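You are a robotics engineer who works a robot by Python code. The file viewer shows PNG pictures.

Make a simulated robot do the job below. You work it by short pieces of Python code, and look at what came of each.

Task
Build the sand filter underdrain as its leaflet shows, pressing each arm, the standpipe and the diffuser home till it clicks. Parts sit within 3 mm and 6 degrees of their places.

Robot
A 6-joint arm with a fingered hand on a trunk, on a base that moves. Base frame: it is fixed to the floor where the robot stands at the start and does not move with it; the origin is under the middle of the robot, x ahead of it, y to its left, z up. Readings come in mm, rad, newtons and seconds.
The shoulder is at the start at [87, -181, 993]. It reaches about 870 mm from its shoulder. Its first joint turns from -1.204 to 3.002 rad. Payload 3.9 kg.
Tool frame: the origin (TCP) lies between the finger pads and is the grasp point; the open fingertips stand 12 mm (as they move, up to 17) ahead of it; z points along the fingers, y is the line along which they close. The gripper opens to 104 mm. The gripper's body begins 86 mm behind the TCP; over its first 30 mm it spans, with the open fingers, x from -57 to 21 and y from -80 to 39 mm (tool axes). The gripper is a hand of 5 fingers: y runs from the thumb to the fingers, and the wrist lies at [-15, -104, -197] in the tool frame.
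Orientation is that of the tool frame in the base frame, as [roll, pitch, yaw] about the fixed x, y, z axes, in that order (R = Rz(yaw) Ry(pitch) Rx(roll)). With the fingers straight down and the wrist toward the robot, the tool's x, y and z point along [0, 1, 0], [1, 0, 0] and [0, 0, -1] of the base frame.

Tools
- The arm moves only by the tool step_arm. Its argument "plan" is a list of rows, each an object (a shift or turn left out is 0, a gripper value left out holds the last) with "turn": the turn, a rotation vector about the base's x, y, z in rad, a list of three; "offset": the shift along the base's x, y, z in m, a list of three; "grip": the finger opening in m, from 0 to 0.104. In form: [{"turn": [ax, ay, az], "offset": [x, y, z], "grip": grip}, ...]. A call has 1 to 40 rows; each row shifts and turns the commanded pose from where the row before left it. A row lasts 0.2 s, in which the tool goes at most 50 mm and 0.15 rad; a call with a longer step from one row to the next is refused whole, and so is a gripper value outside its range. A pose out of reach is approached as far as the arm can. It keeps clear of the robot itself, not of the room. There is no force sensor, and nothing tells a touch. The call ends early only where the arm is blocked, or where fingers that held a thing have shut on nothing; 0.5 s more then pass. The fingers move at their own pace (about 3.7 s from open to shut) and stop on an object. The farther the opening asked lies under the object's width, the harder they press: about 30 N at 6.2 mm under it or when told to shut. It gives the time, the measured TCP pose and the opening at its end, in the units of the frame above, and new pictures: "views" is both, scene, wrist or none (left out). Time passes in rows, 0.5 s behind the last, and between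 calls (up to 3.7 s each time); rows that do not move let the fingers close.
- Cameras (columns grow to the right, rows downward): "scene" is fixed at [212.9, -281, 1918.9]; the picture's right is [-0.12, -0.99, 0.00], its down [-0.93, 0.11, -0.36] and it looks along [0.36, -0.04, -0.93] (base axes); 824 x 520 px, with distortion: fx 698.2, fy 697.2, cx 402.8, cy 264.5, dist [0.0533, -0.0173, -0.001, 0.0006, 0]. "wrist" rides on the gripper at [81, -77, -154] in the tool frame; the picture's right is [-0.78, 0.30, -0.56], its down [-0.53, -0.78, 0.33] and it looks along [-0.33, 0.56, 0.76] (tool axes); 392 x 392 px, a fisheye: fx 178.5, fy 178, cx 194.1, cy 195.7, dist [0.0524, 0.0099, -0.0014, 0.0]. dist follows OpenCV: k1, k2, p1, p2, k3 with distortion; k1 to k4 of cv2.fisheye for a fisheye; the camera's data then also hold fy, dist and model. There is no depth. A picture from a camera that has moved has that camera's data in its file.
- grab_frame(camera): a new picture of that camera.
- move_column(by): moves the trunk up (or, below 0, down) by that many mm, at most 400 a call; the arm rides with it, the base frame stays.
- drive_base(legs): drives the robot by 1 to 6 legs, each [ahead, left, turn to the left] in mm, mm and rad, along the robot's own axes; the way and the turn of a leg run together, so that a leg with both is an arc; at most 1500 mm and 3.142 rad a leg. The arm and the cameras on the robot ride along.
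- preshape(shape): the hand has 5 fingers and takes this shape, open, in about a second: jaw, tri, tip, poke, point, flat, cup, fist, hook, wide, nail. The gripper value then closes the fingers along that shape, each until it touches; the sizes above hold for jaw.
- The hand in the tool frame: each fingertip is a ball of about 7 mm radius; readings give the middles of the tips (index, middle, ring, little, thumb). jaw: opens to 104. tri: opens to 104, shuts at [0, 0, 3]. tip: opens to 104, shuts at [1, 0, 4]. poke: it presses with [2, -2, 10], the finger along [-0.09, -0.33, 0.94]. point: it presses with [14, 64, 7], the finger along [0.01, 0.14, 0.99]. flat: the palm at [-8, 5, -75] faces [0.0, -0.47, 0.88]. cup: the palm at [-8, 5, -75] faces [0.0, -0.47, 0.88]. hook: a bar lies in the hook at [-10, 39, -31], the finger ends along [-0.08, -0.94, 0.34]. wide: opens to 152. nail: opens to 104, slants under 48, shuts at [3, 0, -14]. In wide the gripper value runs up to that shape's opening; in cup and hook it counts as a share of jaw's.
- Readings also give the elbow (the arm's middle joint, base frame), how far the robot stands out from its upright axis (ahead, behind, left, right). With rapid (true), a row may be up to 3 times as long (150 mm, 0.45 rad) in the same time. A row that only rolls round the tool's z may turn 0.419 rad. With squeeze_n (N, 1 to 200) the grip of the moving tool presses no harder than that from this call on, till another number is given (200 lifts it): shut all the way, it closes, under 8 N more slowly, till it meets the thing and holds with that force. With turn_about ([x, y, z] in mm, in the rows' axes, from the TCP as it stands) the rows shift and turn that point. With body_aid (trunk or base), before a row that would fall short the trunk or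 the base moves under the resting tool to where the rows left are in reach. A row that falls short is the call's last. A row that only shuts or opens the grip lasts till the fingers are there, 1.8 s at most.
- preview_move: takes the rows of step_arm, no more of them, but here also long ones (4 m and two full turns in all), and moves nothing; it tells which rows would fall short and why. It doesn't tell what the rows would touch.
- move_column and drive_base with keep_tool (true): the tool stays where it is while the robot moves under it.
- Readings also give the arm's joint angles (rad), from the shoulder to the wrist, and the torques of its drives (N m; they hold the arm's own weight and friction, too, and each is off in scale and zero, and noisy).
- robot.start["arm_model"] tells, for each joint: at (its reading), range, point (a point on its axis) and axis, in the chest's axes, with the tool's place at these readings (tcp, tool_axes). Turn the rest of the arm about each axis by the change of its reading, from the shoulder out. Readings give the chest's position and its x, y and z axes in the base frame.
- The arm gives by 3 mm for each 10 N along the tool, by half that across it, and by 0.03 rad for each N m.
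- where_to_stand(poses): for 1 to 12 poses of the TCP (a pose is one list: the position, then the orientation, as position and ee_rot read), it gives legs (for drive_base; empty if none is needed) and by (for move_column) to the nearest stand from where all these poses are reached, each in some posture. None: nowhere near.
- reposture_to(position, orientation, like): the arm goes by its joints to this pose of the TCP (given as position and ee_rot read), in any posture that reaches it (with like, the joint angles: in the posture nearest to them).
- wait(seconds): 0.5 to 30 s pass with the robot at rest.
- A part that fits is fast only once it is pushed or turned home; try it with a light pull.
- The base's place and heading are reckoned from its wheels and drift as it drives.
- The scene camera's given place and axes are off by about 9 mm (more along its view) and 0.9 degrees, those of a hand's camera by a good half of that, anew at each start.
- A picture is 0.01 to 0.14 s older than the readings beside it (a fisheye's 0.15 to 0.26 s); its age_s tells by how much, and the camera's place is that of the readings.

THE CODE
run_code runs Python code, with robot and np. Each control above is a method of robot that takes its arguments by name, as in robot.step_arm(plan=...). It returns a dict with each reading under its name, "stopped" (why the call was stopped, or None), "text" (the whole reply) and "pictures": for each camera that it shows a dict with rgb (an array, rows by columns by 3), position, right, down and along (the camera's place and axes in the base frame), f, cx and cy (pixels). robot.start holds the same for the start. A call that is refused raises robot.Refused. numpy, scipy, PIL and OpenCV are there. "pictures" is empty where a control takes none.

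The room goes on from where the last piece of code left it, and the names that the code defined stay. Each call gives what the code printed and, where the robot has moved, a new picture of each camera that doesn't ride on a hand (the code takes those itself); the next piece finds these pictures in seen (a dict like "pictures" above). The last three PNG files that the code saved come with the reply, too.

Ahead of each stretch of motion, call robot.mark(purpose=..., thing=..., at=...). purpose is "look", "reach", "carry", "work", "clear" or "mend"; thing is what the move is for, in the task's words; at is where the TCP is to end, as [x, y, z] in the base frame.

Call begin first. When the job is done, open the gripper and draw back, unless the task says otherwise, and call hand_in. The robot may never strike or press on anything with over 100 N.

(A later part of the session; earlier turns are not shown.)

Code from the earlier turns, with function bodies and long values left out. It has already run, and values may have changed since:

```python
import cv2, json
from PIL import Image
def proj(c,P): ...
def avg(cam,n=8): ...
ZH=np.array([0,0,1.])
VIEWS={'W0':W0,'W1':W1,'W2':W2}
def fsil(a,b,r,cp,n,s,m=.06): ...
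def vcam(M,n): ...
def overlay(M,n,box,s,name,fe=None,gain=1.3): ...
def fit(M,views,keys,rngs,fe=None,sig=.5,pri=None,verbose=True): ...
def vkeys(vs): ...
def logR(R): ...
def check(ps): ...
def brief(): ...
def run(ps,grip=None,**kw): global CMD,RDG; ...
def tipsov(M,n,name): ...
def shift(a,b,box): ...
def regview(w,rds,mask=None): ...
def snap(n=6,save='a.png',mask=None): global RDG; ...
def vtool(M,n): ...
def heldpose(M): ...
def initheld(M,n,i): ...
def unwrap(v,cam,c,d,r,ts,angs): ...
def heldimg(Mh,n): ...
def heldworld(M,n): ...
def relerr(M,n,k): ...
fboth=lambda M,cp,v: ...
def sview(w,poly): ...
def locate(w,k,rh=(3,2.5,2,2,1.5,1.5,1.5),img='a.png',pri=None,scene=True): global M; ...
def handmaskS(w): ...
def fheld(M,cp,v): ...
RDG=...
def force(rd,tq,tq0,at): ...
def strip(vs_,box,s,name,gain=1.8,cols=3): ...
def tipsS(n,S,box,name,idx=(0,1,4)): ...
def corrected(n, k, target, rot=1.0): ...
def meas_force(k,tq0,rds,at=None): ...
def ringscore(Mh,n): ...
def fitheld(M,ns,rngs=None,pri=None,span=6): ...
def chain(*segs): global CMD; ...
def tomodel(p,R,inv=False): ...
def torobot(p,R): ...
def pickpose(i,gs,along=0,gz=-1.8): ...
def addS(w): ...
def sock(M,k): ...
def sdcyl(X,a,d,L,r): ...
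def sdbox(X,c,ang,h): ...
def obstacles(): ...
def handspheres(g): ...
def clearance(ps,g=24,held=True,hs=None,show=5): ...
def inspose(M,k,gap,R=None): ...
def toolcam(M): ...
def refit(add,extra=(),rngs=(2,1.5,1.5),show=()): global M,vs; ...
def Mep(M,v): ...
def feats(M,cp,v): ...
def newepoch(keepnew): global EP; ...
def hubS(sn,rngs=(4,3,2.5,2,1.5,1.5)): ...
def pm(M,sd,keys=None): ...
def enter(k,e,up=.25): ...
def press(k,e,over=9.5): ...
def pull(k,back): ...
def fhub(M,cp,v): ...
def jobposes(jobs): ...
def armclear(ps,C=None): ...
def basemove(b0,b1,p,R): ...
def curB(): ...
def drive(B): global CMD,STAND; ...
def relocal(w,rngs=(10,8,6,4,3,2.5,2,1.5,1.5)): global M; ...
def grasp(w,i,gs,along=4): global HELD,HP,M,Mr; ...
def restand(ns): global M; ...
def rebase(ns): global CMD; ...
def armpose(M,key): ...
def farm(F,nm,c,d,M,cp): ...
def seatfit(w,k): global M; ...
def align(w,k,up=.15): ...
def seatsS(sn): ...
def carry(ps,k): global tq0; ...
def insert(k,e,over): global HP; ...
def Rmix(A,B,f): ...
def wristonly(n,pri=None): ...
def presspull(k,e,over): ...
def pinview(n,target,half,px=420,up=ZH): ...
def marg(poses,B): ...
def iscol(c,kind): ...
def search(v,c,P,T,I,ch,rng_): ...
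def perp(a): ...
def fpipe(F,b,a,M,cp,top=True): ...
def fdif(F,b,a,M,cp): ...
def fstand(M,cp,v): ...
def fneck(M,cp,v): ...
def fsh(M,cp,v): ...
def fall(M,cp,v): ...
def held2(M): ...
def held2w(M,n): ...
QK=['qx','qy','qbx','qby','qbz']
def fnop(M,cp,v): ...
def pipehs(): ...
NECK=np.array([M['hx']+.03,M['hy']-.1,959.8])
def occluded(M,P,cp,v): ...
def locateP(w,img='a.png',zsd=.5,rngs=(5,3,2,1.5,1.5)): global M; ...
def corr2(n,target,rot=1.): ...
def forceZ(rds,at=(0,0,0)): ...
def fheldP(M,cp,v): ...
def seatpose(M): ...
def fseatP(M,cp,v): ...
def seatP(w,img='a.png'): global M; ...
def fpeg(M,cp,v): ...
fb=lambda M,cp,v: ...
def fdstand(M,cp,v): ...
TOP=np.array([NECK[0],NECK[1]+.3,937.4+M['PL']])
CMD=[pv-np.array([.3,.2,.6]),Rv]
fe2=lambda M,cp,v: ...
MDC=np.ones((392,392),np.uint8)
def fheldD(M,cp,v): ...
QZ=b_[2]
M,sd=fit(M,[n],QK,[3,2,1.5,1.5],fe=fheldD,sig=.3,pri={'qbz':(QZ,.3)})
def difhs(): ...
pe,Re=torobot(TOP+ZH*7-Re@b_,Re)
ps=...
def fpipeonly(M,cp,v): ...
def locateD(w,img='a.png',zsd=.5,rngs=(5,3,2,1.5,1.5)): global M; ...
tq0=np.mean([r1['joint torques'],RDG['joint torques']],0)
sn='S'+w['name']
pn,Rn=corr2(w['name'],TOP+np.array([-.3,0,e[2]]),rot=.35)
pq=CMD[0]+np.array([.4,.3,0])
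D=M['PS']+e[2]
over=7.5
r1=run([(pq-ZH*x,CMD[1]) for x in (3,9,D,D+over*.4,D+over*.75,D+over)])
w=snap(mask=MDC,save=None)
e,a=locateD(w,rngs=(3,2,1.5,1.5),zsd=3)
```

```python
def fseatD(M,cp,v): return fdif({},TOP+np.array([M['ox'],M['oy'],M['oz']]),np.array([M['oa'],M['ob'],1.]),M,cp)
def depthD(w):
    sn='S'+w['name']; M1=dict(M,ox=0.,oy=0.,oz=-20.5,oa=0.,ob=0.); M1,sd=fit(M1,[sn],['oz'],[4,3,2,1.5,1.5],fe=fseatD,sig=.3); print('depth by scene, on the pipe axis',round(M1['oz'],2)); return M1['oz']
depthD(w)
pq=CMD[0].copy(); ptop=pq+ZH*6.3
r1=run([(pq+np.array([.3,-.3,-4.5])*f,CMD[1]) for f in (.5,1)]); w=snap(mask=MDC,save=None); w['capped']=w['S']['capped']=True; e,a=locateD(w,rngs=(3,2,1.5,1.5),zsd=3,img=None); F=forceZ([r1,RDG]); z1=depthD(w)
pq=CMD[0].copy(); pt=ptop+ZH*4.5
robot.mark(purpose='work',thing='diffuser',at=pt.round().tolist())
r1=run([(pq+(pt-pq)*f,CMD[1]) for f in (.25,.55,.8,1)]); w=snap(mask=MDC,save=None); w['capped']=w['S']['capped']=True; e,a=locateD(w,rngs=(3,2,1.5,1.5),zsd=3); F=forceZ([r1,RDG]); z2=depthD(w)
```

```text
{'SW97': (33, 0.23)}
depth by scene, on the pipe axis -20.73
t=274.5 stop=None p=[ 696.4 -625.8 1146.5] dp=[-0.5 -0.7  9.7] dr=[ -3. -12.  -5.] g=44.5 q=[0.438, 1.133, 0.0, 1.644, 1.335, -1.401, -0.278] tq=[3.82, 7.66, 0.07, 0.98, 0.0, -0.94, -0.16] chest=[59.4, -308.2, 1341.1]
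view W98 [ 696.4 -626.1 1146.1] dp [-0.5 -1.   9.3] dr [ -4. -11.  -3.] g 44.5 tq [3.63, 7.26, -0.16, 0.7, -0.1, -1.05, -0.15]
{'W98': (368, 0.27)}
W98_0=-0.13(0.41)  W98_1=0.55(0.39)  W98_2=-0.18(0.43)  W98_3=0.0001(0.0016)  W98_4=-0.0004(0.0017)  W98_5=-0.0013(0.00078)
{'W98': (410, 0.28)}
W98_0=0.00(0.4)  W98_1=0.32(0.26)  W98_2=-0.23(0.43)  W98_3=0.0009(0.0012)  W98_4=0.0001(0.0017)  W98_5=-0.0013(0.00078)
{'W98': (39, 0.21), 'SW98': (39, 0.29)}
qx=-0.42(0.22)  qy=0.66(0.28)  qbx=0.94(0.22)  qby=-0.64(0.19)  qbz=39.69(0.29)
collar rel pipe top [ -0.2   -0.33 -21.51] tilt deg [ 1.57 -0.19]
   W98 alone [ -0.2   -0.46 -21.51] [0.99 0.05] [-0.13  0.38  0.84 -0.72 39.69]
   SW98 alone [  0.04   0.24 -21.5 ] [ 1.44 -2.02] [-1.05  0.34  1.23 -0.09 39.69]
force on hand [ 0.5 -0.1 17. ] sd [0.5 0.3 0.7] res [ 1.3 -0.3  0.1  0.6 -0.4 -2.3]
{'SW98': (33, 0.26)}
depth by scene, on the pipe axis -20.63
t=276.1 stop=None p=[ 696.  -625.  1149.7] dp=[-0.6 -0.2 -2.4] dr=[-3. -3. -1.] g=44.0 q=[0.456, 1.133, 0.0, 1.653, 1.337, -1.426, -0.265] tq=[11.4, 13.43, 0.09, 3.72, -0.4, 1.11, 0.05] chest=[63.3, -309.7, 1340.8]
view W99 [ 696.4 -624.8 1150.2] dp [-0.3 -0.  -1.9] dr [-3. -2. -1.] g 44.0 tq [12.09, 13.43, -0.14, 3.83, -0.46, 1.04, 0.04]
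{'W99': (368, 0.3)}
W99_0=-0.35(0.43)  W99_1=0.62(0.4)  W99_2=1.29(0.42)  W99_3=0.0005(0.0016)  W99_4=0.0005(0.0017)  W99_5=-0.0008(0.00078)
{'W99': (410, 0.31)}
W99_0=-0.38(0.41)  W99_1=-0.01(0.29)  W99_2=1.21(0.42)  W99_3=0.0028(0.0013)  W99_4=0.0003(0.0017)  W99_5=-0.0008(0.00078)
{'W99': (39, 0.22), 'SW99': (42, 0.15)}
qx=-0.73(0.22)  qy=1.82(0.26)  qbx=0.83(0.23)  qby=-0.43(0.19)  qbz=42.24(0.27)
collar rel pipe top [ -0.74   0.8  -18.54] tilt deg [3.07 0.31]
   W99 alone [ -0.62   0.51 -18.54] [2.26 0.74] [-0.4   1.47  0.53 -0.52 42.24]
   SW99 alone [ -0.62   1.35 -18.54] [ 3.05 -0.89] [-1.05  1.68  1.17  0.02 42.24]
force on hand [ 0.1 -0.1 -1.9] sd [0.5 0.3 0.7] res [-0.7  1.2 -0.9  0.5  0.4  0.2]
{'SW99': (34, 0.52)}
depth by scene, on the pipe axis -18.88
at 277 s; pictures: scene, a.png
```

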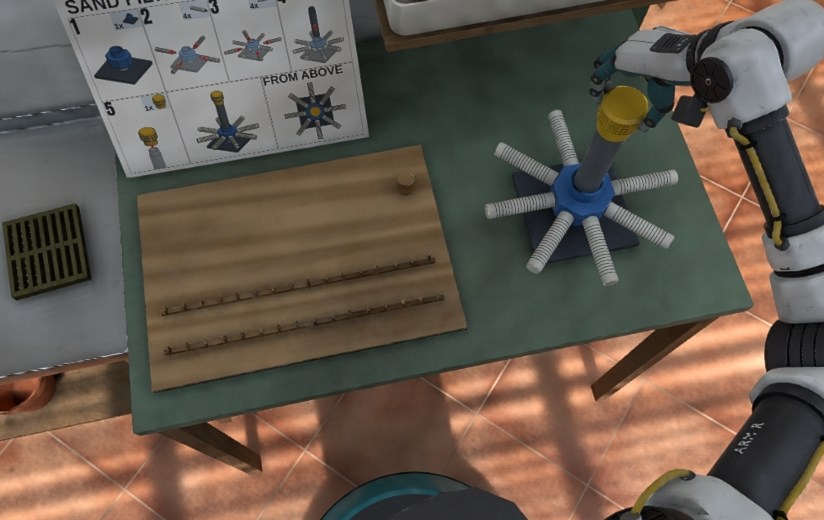

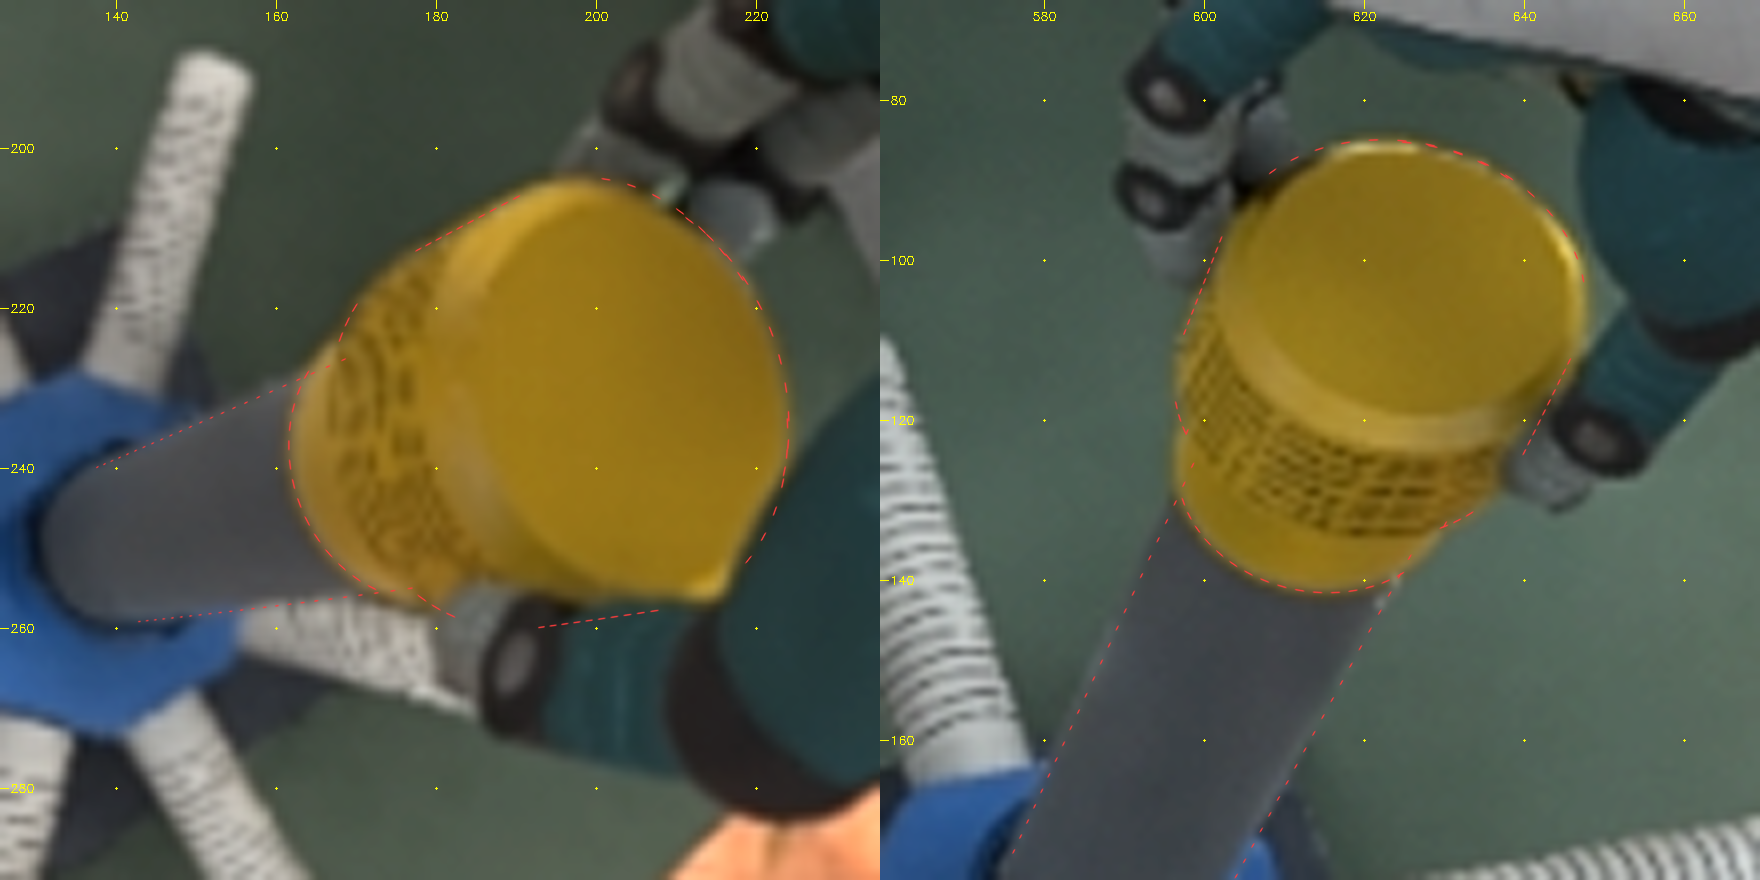

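```python
pq=CMD[0].copy()
r1=run([(pq+ZH*3.2*f,CMD[1]) for f in (.5,1)]); w=snap(mask=MDC,save=None); w['capped']=w['S']['capped']=True; e,a=locateD(w,rngs=(3,2,1.5,1.5),zsd=3); F=forceZ([r1,RDG]); z3=depthD(w)
```

```text
t=277.2 stop=None p=[ 696.5 -624.8 1154.8] dp=[-0.1 -0.  -0.5] dr=[-3. -5. -3.] g=44.0 q=[0.466, 1.133, 0.0, 1.653, 1.339, -1.436, -0.264] tq=[11.22, 13.36, 0.1, 4.16, -0.4, 1.11, 0.07] chest=[63.3, -309.7, 1340.8]
view W100 [ 696.6 -624.5 1154.7] dp [ 0.   0.3 -0.7] dr [-3. -3. -3.] g 44.0 tq [11.46, 13.42, 0.13, 3.84, -0.49, 1.01, 0.02]
{'W100': (369, 0.23)}
W100_0=-0.75(0.43)  W100_1=0.73(0.4)  W100_2=0.32(0.43)  W100_3=-0.0002(0.0016)  W100_4=0.0002(0.0017)  W100_5=0.0016(0.00078)
{'W100': (408, 0.26)}
W100_0=-0.81(0.42)  W100_1=0.05(0.31)  W100_2=0.29(0.43)  W100_3=0.0022(0.0013)  W100_4=-0.0001(0.0017)  W100_5=0.0017(0.00078)
{'W100': (38, 0.2), 'SW100': (40, 0.29)}
qx=-1.01(0.23)  qy=2.11(0.3)  qbx=0.54(0.23)  qby=-0.78(0.19)  qbz=41.91(0.29)
collar rel pipe top [ -0.93   0.65 -14.67] tilt deg [3.69 0.9 ]
   W100 alone [ -0.72   0.63 -14.67] [2.07 0.84] [-0.43  1.32  0.39 -0.63 41.91]
   SW100 alone [ -0.76   1.08 -14.67] [ 4.05 -0.31] [-1.64  2.15  0.76 -0.38 41.91]
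force on hand [ 0.1 -0.1 -1.8] sd [0.5 0.3 0.7] res [-1.5  1.2  0.1  0.2  0.5  0.2]
{'SW100': (31, 0.68)}
depth by scene, on the pipe axis -14.85
at 278 s; pictures: scene, a.png
```

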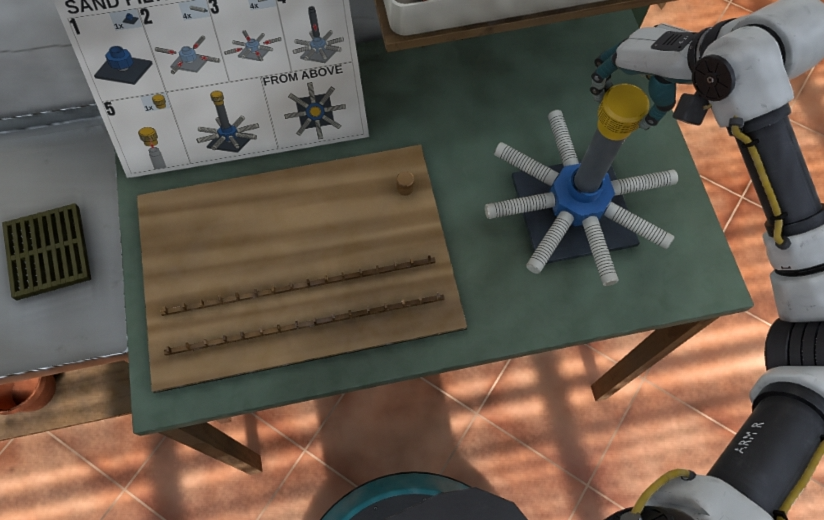

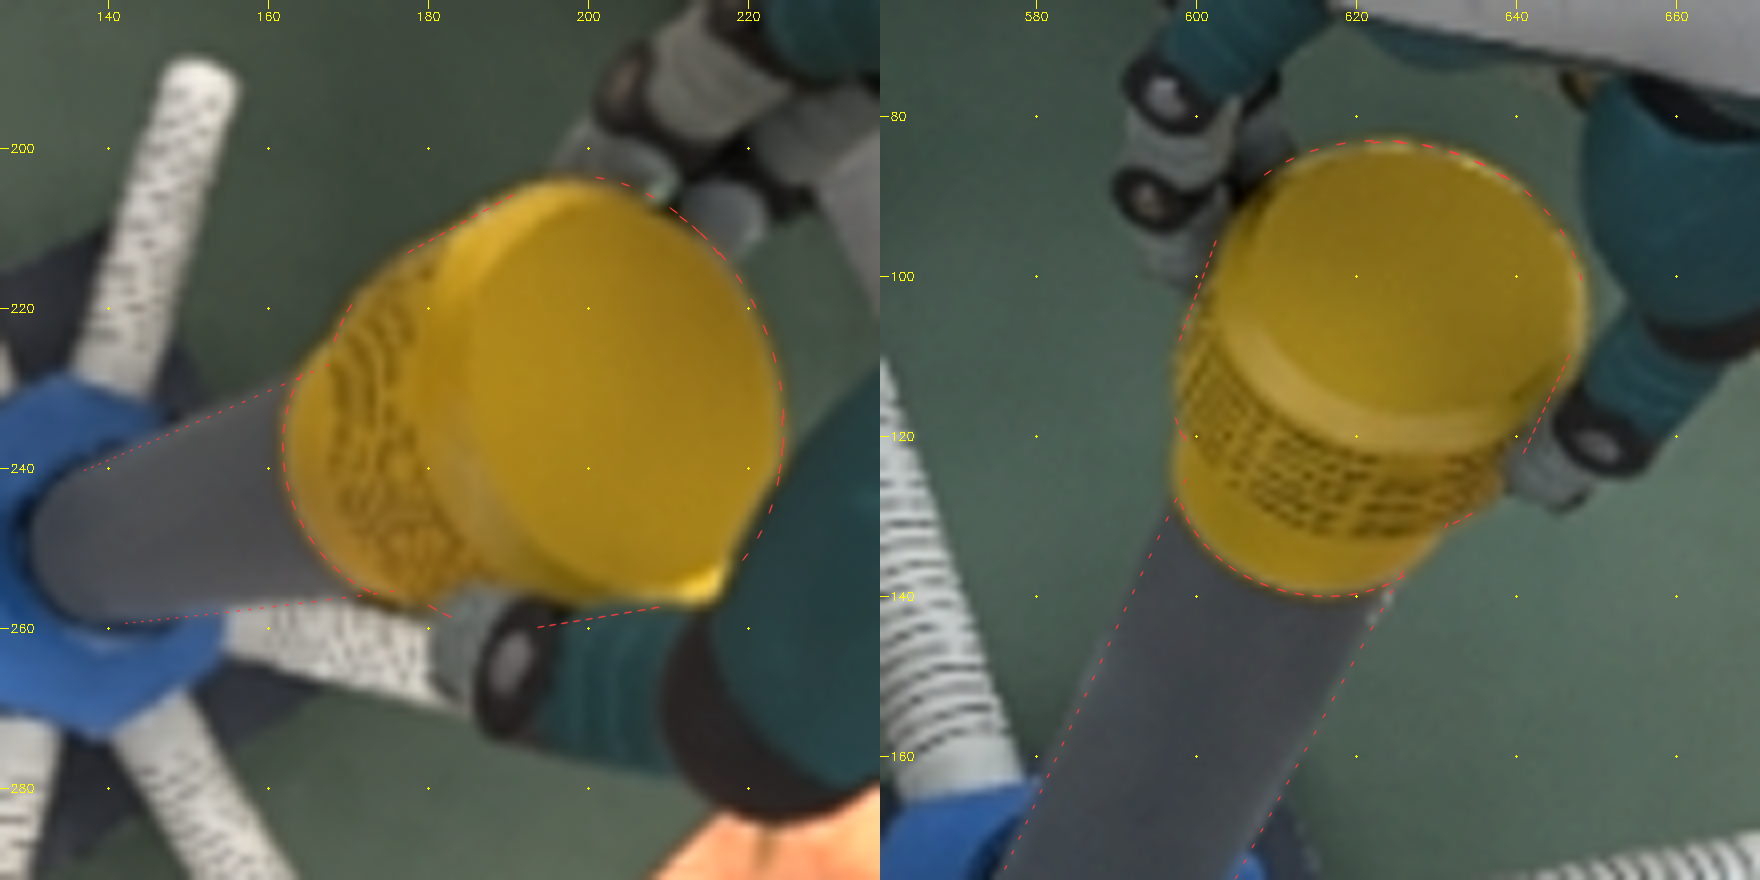

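```python
pn,Rn=corr2(w['name'],TOP+np.array([-.6,0,7.]),rot=.45); pq,Rq=CMD[0].copy(),CMD[1].copy()
robot.mark(purpose='mend',thing='diffuser',at=pn.round().tolist())
r1=run([(pq+(pn-pq)*f,Rmix(Rq,Rn,f)) for f in (.15,.45,.8,1)]); w=snap(mask=MDC,save=None); QZ=41.5; e,a=locateD(w,rngs=(3,2,1.5,1.5),zsd=1.5); F=forceZ([r1,RDG]); print(RDG['fingertips'])
tq0=np.mean([tq0,r1['joint torques'],RDG['joint torques']],0)
sn='S'+w['name']; VIEWS[sn]['cyl']=[(np.r_[NECK[:2],937.],ZH,250,30)]; hubS(sn); VIEWS[sn]['cyl']=[]
M2,sd=fit(M,[sn],['fz'],[2,2,1.5,1.5],fe=fpipeonly,sig=.3); pm(M2,sd); M2,sd=fit(M,['SW95'],['fz'],[2,2,1.5,1.5],fe=fpipeonly,sig=.3); pm(M2,sd)
Image.fromarray(np.hstack([cv2.resize(np.clip(VIEWS[n_]['rgbf'][190:280,150:240]*1.3,0,255).astype(np.uint8),None,fx=6,fy=6,interpolation=cv2.INTER_CUBIC) for n_ in ('W94','W95',w['name'])])).save('b.png')
```

```text
t=278.9 stop=None p=[ 695.2 -624.2 1177.6] dp=[-0.6  1.5  0.6] dr=[-1. -2. -4.] g=44.0 q=[0.471, 1.185, 0.0, 1.676, 1.384, -1.412, -0.244] tq=[11.02, 13.39, 0.03, 3.47, -0.45, 1.06, 0.04] chest=[63.6, -309.6, 1340.8]
view W101 [ 695.  -625.2 1177.7] dp [-0.7  0.6  0.7] dr [-1. -1. -2.] g 43.7 tq [11.14, 13.32, 0.23, 3.38, -0.55, 0.98, 0.02]
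{'W101': (382, 0.26)}
W101_0=0.29(0.47)  W101_1=-0.01(0.44)  W101_2=0.31(0.47)  W101_3=-0.0000(0.0016)  W101_4=-0.0001(0.0017)  W101_5=0.0000(0.00079)
{'W101': (424, 0.28)}
W101_0=0.33(0.46)  W101_1=-0.63(0.33)  W101_2=0.23(0.47)  W101_3=0.0020(0.0013)  W101_4=-0.0001(0.0017)  W101_5=0.0002(0.00079)
{'W101': (40, 0.14), 'SW101': (36, 0.23)}
qx=-0.25(0.21)  qy=0.82(0.27)  qbx=0.79(0.21)  qby=-0.56(0.2)  qbz=41.33(0.26)
collar rel pipe top [-0.27  0.06  8.92] tilt deg [ 0.14 -0.42]
   W101 alone [-0.21 -0.16  8.92] [-0.25 -0.1 ] [-0.09  0.67  0.58 -0.65 41.33]
   SW101 alone [-0.35  0.49  8.92] [ 0.54 -1.53] [-0.67  0.74  1.17 -0.34 41.33]
force on hand [-0.2  0.2 -0.8] sd [0.5 0.3 0.7] res [-1.2  1.5 -1.2  0.6  0.6  0.4]
[[8.5, 31.6, 4.6], [-8.8, 30.7, 4.3], [-24.9, -4.2, -66.7], [-36.8, -5.5, -71.4], [-0.3, -33.6, 3.9]]
{'SW101': (874, 0.12)}
hub by scene [0.05, -0.04, -0.0]
{'SW101': (23, 0.63)}
fz=936.11(1.3)
{'SW95': (53, 0.57)}
fz=937.03(0.2)
at 280 s; pictures: scene, a.png, b.png
```

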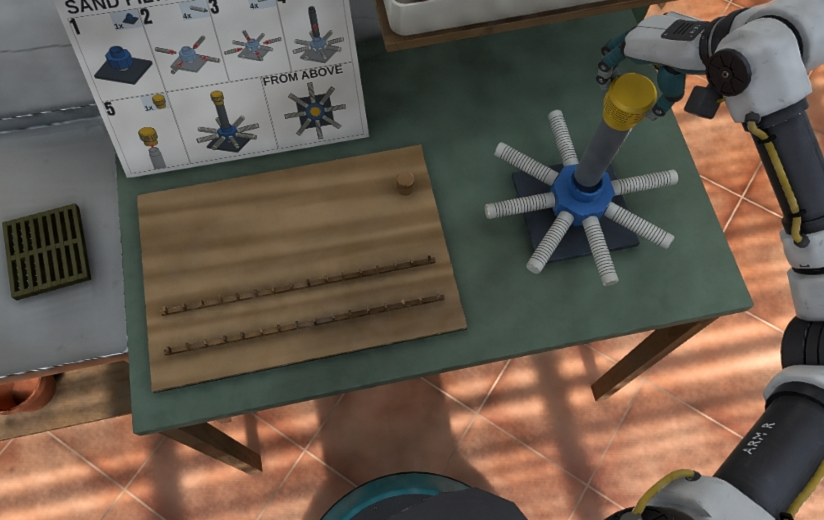

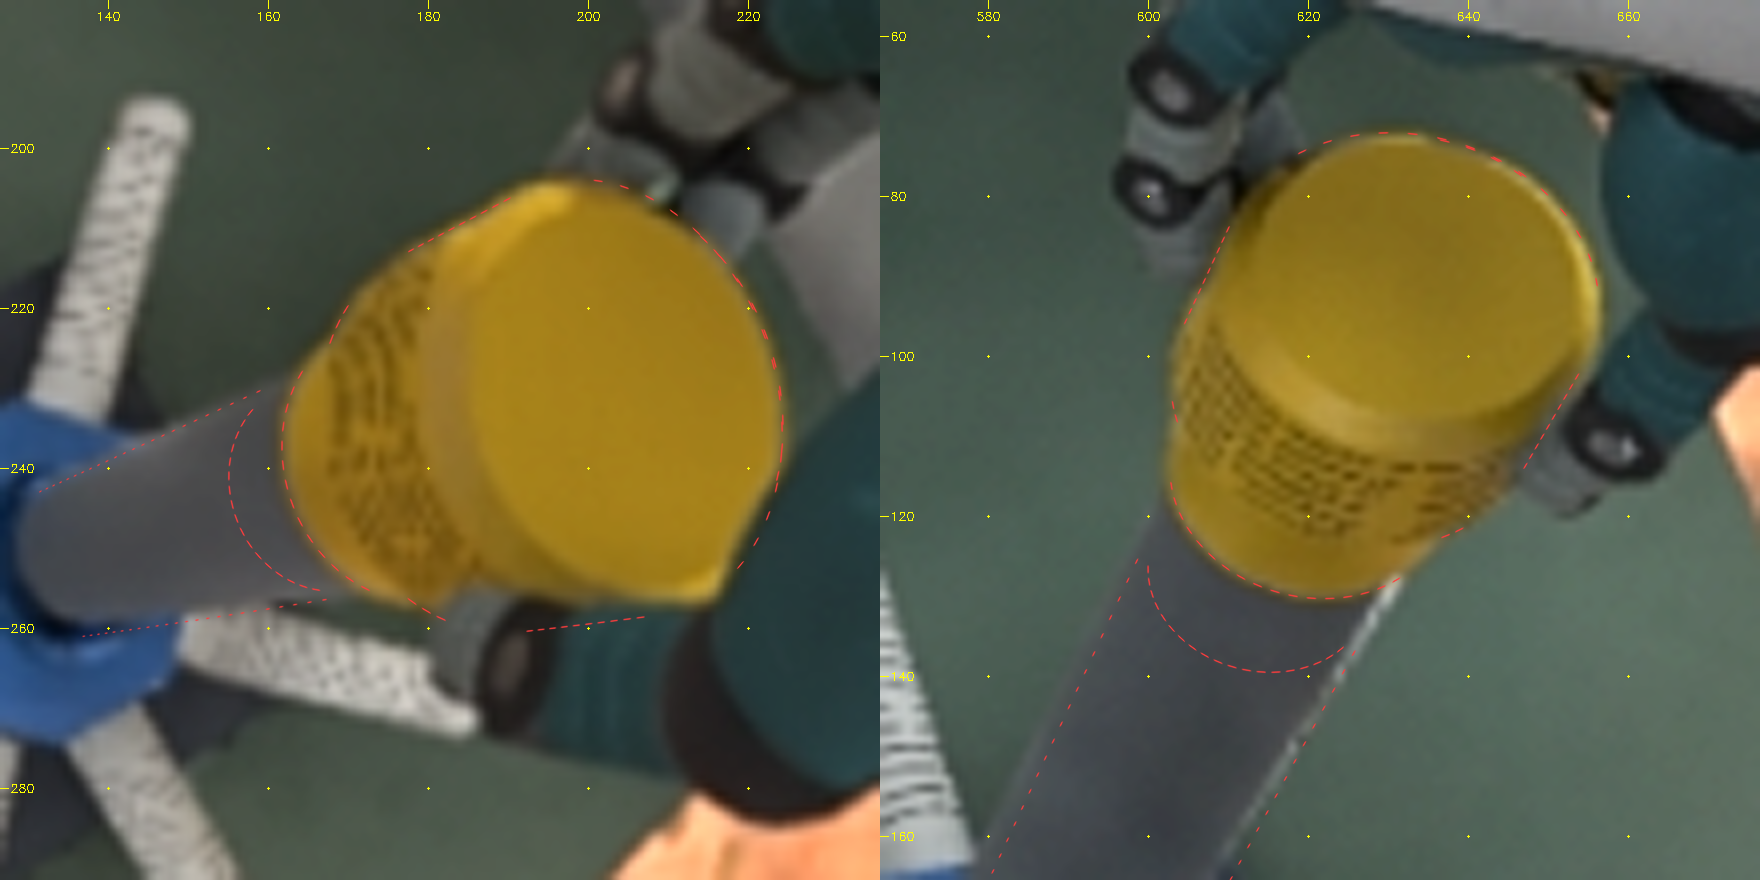

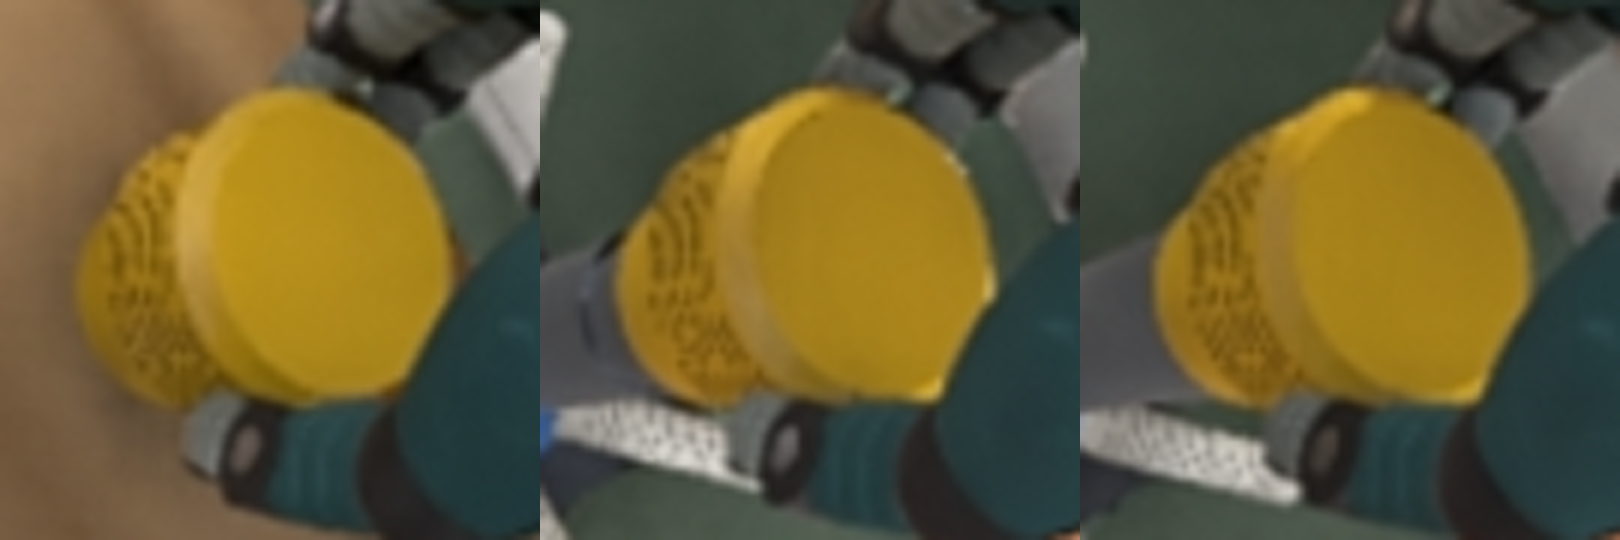

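```python
n=w['name']; sn='S'+n
DH={g:M[g] for g in QK}
def fheldA(M,cp,v):
    F=fheldP(M,cp,v); F.pop('Pi',None); b,a=held2w(M,v['name'])
    for q in (1,-1): F[f'P{q}']=('col:gray',fsil(b+a*35,b+a*155,M['PR'],cp,12,q,m=.02))
    return fdif(F,b+a*(M['PL']-20.5),a,M,cp)
def locateA(w,img='a.png',zsd=.5,rngs=(5,3,2,1.5,1.5),foot=True):
    global M
    n=w['name']; b,a=held2w(M,n); w['cyl']=[(b-a*2,a,M['PL']+4,M['PR']+4),(b+a*168,a,58,31)]
    M,sd=fit(M,[n],vkeys([n]),[4,3,2,1.5,1.5],fe=fhub,pri={f'{n}_{i}':(0,.8 if i<3 else .002) for i in range(6)}); pm(M,sd)
    sn=sview(w,[(0,0),(1,1),(0,1)]); VIEWS[sn]['mask']=handmaskS(w); w['cyl']=[]
    fe1=fheldA if foot else (lambda M,cp,v:{k_:f for k_,f in fheldA(M,cp,v).items() if k_ not in('Pb','Pl1','Pl-1')})
    M,sd=fit(M,[n,sn],QK,list(rngs),fe=fe1,sig=.3,pri={'qbz':(QZ,zsd)}); pm(M,sd); w['held2']={g:M[g] for g in QK}
    b,a=held2w(M,n); e=b-NECK; print('foot rel neck',e.round(2),'tilt deg',np.degrees(a[:2]).round(2),'axis at the fingers',(b+a*M['qbz']-NECK)[:2].round(2))
    if foot:
      for nn in (n,sn):
        M1,_=fit(M,[nn],QK,[1.5,1.5],fe=fe1,sig=.3,pri={'qbz':(M['qbz'],.01),'qx':(M['qx'],1),'qy':(M['qy'],1)},verbose=False); print('  ',nn,'alone',(held2w(M1,n)[0]-NECK).round(2))
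    if img:
        ims=[]
        for nn in (n,sn):
            u,v_=proj(vcam(M,nn),b+a*120).astype(int); overlay(M,nn,(u-72,v_-72,u+72,v_+72),6,'t.bmp',fe=fe1,gain=1.6); ims.append(np.array(Image.open('t.bmp')))
        Image.fromarray(np.hstack(ims)).save(img)
    return e,a
QZ=41.2+M['PL']-20.5; M.update(qx=-.2,qy=.6,qbx=1.5,qby=-1.,qbz=QZ)
e,a=locateA(w,rngs=(4,3,2,1.5,1.5)); e,a=locateA(w,rngs=(2,1.5,1.5))
```

```text
{'W101': (390, 0.26)}
W101_0=0.24(0.42)  W101_1=-0.03(0.4)  W101_2=0.24(0.43)  W101_3=-0.0001(0.0015)  W101_4=-0.0003(0.0016)  W101_5=-0.0001(0.0008)
{'W101': (99, 0.26), 'SW101': (93, 0.61)}
qx=0.79(0.13)  qy=-0.63(0.14)  qbx=1.20(0.15)  qby=-1.45(0.094)  qbz=209.78(0.21)
foot rel neck [5.34 1.86 8.48] tilt deg [-2.02 -0.37] axis at the fingers [-2.04  0.51]
   W101 alone [4.79 2.29 8.46]
   SW101 alone [5.94 1.37 8.5 ]
{'W101': (386, 0.26)}
W101_0=0.25(0.42)  W101_1=-0.04(0.4)  W101_2=0.23(0.43)  W101_3=-0.0000(0.0015)  W101_4=-0.0003(0.0016)  W101_5=-0.0002(0.0008)
{'W101': (99, 0.25), 'SW101': (93, 0.59)}
qx=0.79(0.13)  qy=-0.64(0.14)  qbx=1.16(0.15)  qby=-1.47(0.094)  qbz=209.78(0.21)
foot rel neck [5.35 1.81 8.47] tilt deg [-2.02 -0.36] axis at the fingers [-2.05  0.5 ]
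   W101 alone [4.79 2.27 8.45]
   SW101 alone [5.94 1.36 8.49]
at 280 s; pictures: a.png
```

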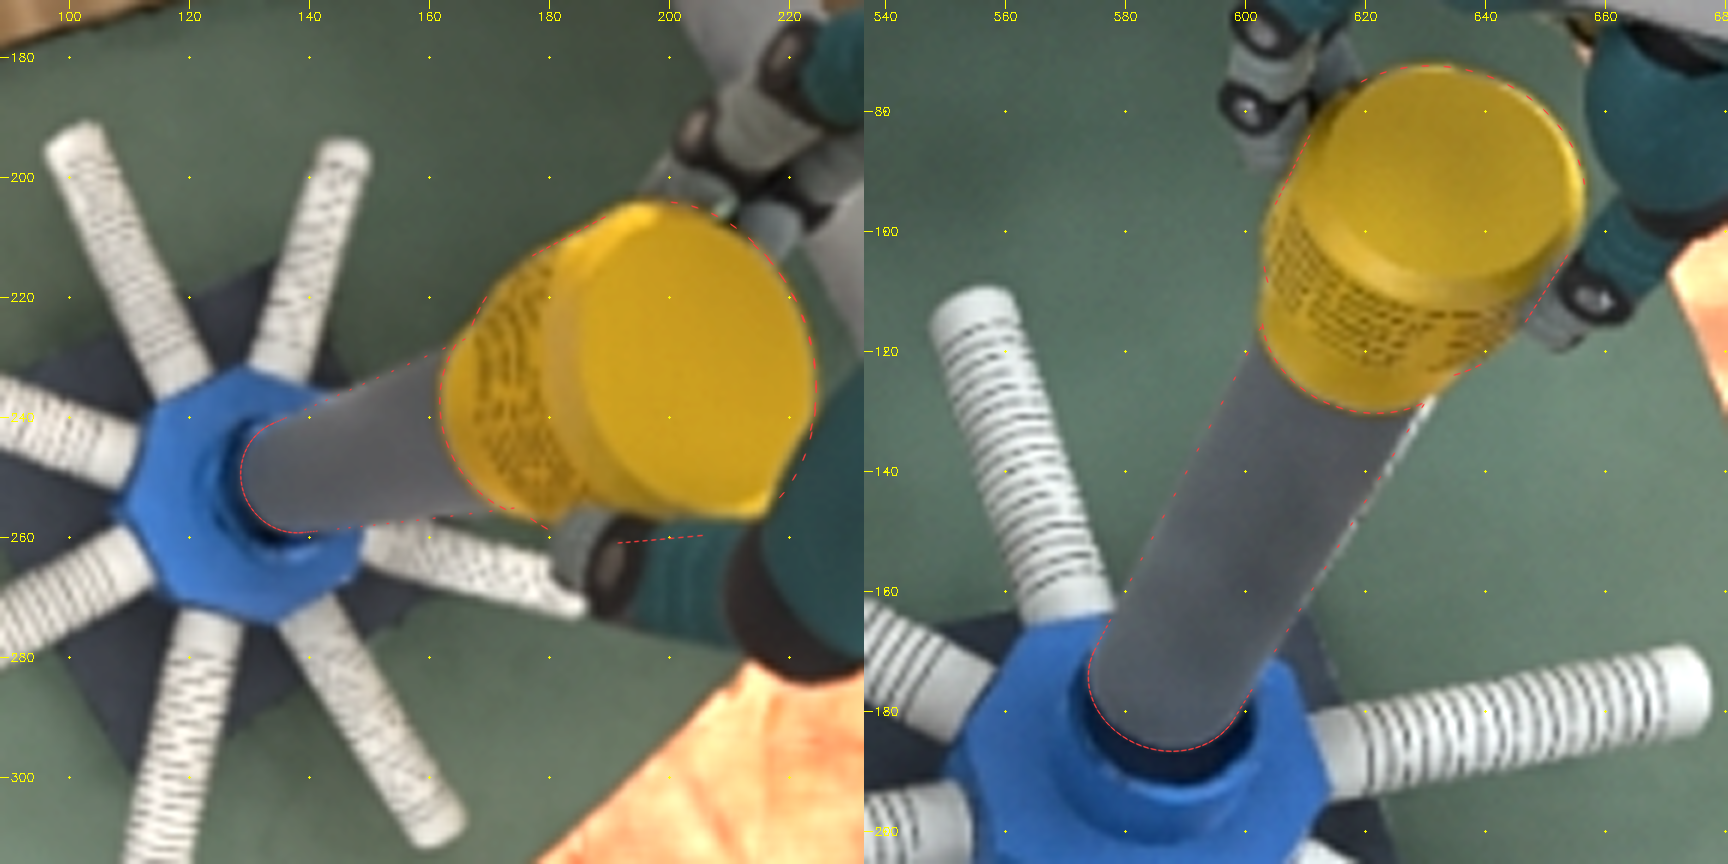

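```python
def ffoot(M,cp,v): return {k_:f for k_,f in fheldP(M,cp,v).items() if k_ in('Pb','Pl1','Pl-1')}
for nn in ('W83','W84','W85','W101'):
    M1=dict(M); M1.update(VIEWS[nn if nn!='W85' else 'W84']['held2']); VIEWS[nn]['cyl']=[]
    M1,sd=fit(M1,[nn,'S'+nn],['qbx','qby','qbz'],[2,1.5,1.5,1.5],fe=ffoot,sig=.2); pm(M1,sd); print(nn,(held2w(M1,nn)[0]-NECK).round(2))
ims=[]
for nn in ('SW91','SW95','SW96','SW97','SW98','SW99','SW100','SW101'):
    ims.append(cv2.resize(np.clip(VIEWS[nn]['rgbf'][65:215,560:665]*1.6,0,255).astype(np.uint8),None,fx=4,fy=4,interpolation=cv2.INTER_CUBIC))
Image.fromarray(np.vstack([np.hstack(ims[:4]),np.hstack(ims[4:])])).save('a.png')
col=[]
for v_ in ('W101','SW101'):
    u,vv_=proj(vcam(M,v_),NECK).astype(int); overlay(M1,v_,(u-22,vv_-22,u+22,vv_+22),14,'t.bmp',fe=ffoot,gain=2.2); col.append(np.array(Image.open('t.bmp')))
Image.fromarray(np.hstack(col)).save('b.png')
```

```text
{'W83': (41, 0.19), 'SW83': (43, 0.26)}
qbx=1.80(0.15)  qby=3.05(0.15)  qbz=160.09(0.41)
W83 [0.66 3.11 7.16]
{'W84': (41, 0.07), 'SW84': (44, 0.15)}
qbx=0.64(0.15)  qby=3.51(0.14)  qbz=160.65(0.39)
W84 [ 0.46 -1.42  4.21]
{'W85': (41, 0.22), 'SW85': (43, 0.25)}
qbx=0.39(0.16)  qby=3.47(0.15)  qbz=159.79(0.42)
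W85 [ 1.13 -0.44  0.85]
{'W101': (41, 0.28), 'SW101': (41, 0.22)}
qbx=3.01(0.16)  qby=-2.06(0.081)  qbz=205.07(0.34)
W101 [ 3.52  2.82 13.12]
at 280 s; pictures: a.png, b.png
```

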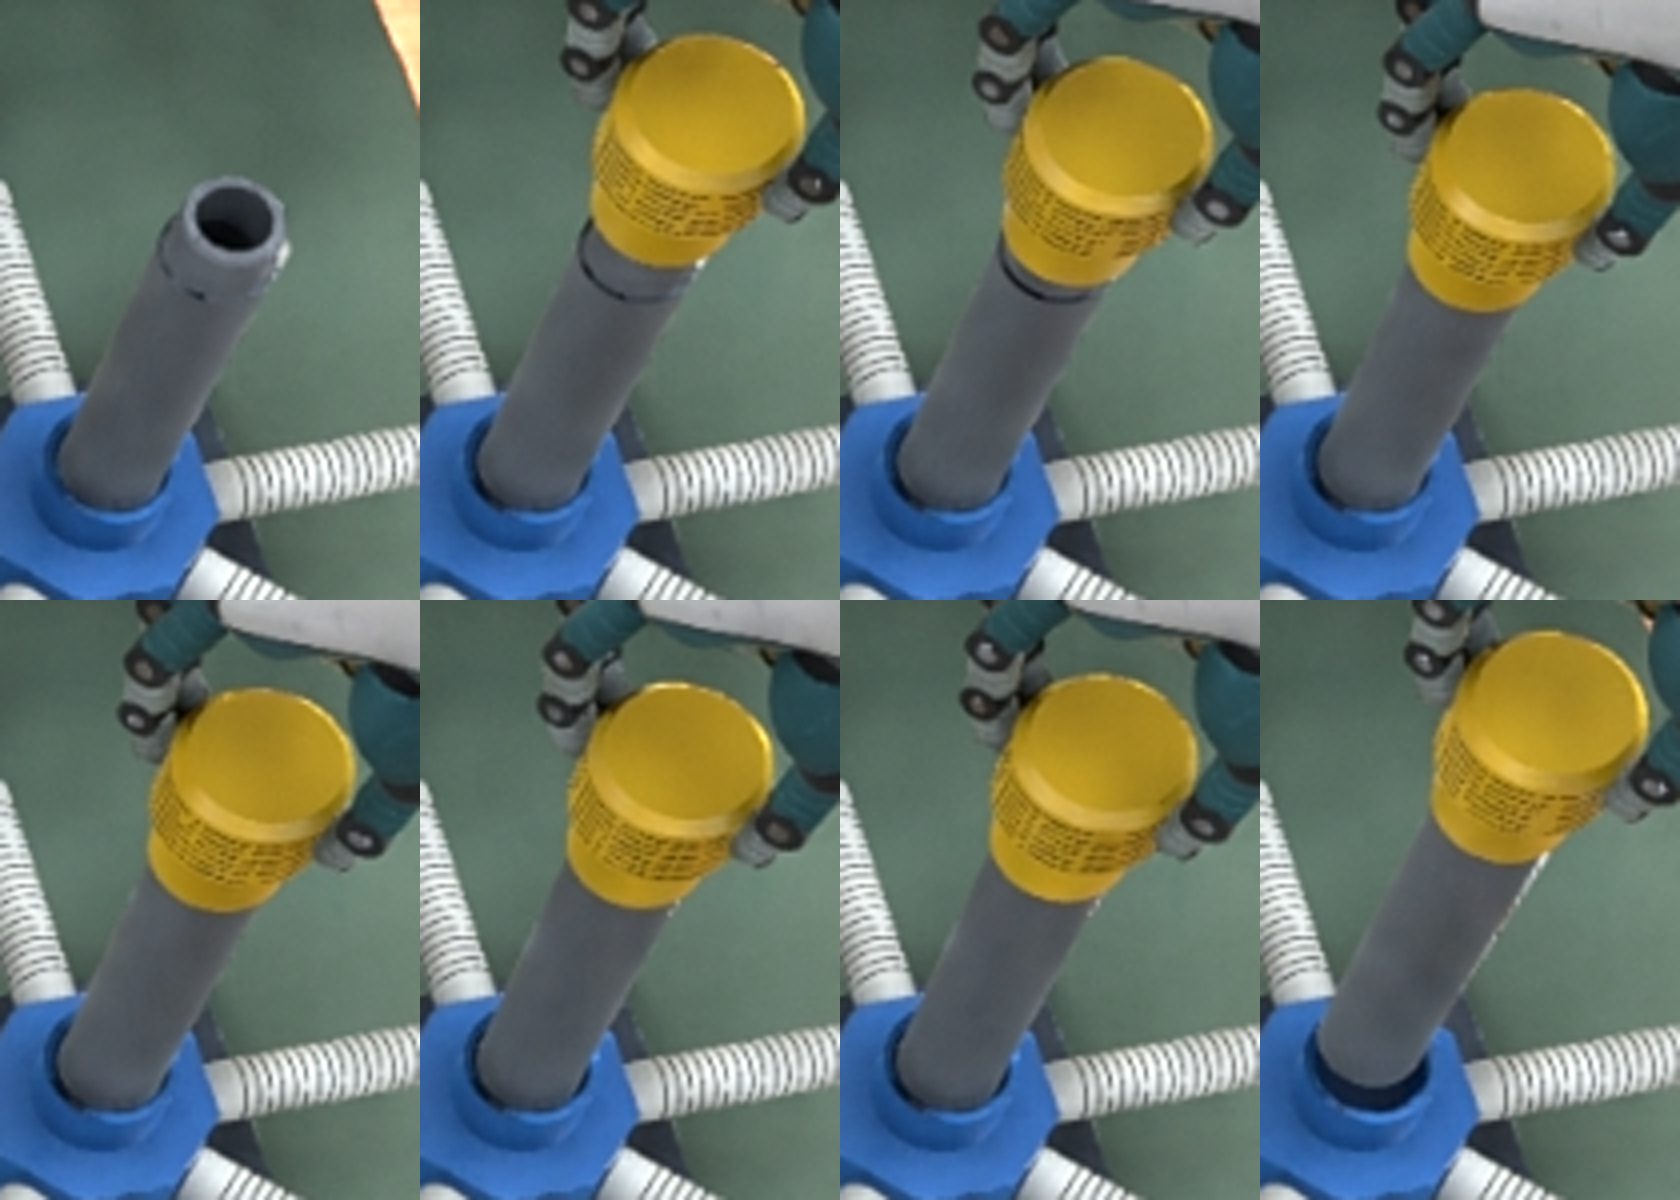

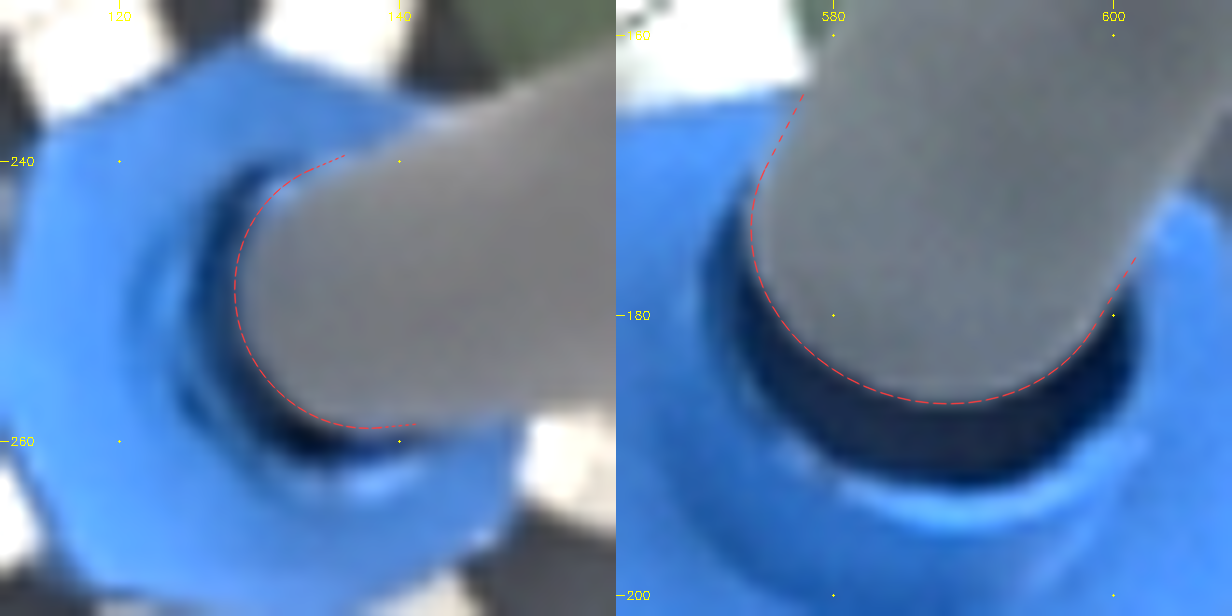

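```python
w_old=w
w=regview(avg('wrist',10),[RDG],MDC); w['S']=avg('scene',4)
for nm_,a1,a2,bx in (('wrist',w_old['rgbf'],w['rgbf'],(225,275,110,160)),('scene',w_old['S']['rgbf'],w['S']['rgbf'],(155,205,560,610))):
    A1=a1[bx[0]:bx[1],bx[2]:bx[3]]; A2=a2[bx[0]:bx[1],bx[2]:bx[3]]; print(nm_,np.abs(A1-A2).mean(),np.abs(A1-A2).max())
e,a=locateA(w,rngs=(2,1.5,1.5),zsd=3); nn=w['name']
M1,sd=fit(M,[nn,'S'+nn],['qbx','qby','qbz'],[2,1.5,1.5,1.5],fe=ffoot,sig=.2); pm(M1,sd); print(nn,(held2w(M1,nn)[0]-NECK).round(2))
for zz in (205,208,211):
  for v_ in (nn,'S'+nn):
    M2,sd=fit(dict(M,qbz=zz),[v_],['qbx','qby'],[2,1.5,1.5,1.5],fe=ffoot,sig=.2,verbose=False); M3,sd=fit(M2,[v_],['qbx','qby','PR'],[1.5,1.5],fe=ffoot,sig=.2,verbose=False); print(zz,v_,(held2w(M2,nn)[0]-NECK).round(2),(held2w(M3,nn)[0]-NECK).round(2),round(M3['PR'],2))
col=[]
for v_ in (nn,'S'+nn):
    u,vv_=proj(vcam(M,v_),NECK).astype(int); overlay(M,v_,(u-35,vv_-35,u+35,vv_+35),12,'t.bmp',fe=lambda M,cp,v:{**ffoot(M,cp,v),**fhub(M,cp,v)},gain=2.); col.append(np.array(Image.open('t.bmp')))
Image.fromarray(np.hstack(col)).save('b.png')
```

```text
wrist 2.325168888888889 8.166666666666671
scene 0.5336666666666666 2.5
{'W102': (384, 0.26)}
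W102_0=0.33(0.42)  W102_1=0.20(0.4)  W102_2=0.19(0.43)  W102_3=0.0003(0.0015)  W102_4=-0.0004(0.0016)  W102_5=-0.0009(0.00081)
{'W102': (99, 0.28), 'SW102': (92, 0.49)}
qx=0.98(0.14)  qy=-0.80(0.15)  qbx=1.28(0.15)  qby=-1.47(0.093)  qbz=209.47(0.23)
foot rel neck [5.25 1.85 8.79] tilt deg [-2.07 -0.41] axis at the fingers [-2.3   0.36]
   W102 alone [4.69 2.27 8.77]
   SW102 alone [5.75 1.46 8.8 ]
{'W102': (41, 0.32), 'SW102': (41, 0.2)}
qbx=3.05(0.16)  qby=-2.01(0.08)  qbz=205.11(0.34)
W102 [ 3.53  2.83 13.09]
205 W102 [ 3.42  2.62 13.19] [ 4.33  2.57 13.23] 20.24
205 SW102 [ 3.49  2.98 13.2 ] [ 4.2   2.6  13.22] 20.14
208 W102 [ 4.28  2.47 10.22] [ 5.41  2.46 10.27] 20.41
208 SW102 [ 5.03  1.94 10.25] [ 5.83  1.51 10.28] 20.22
211 W102 [5.13 2.29 7.25] [6.48 2.34 7.3 ] 20.59
211 SW102 [6.56 0.9  7.3 ] [7.46 0.42 7.33] 20.3
at 280 s; pictures: a.png, b.png
```

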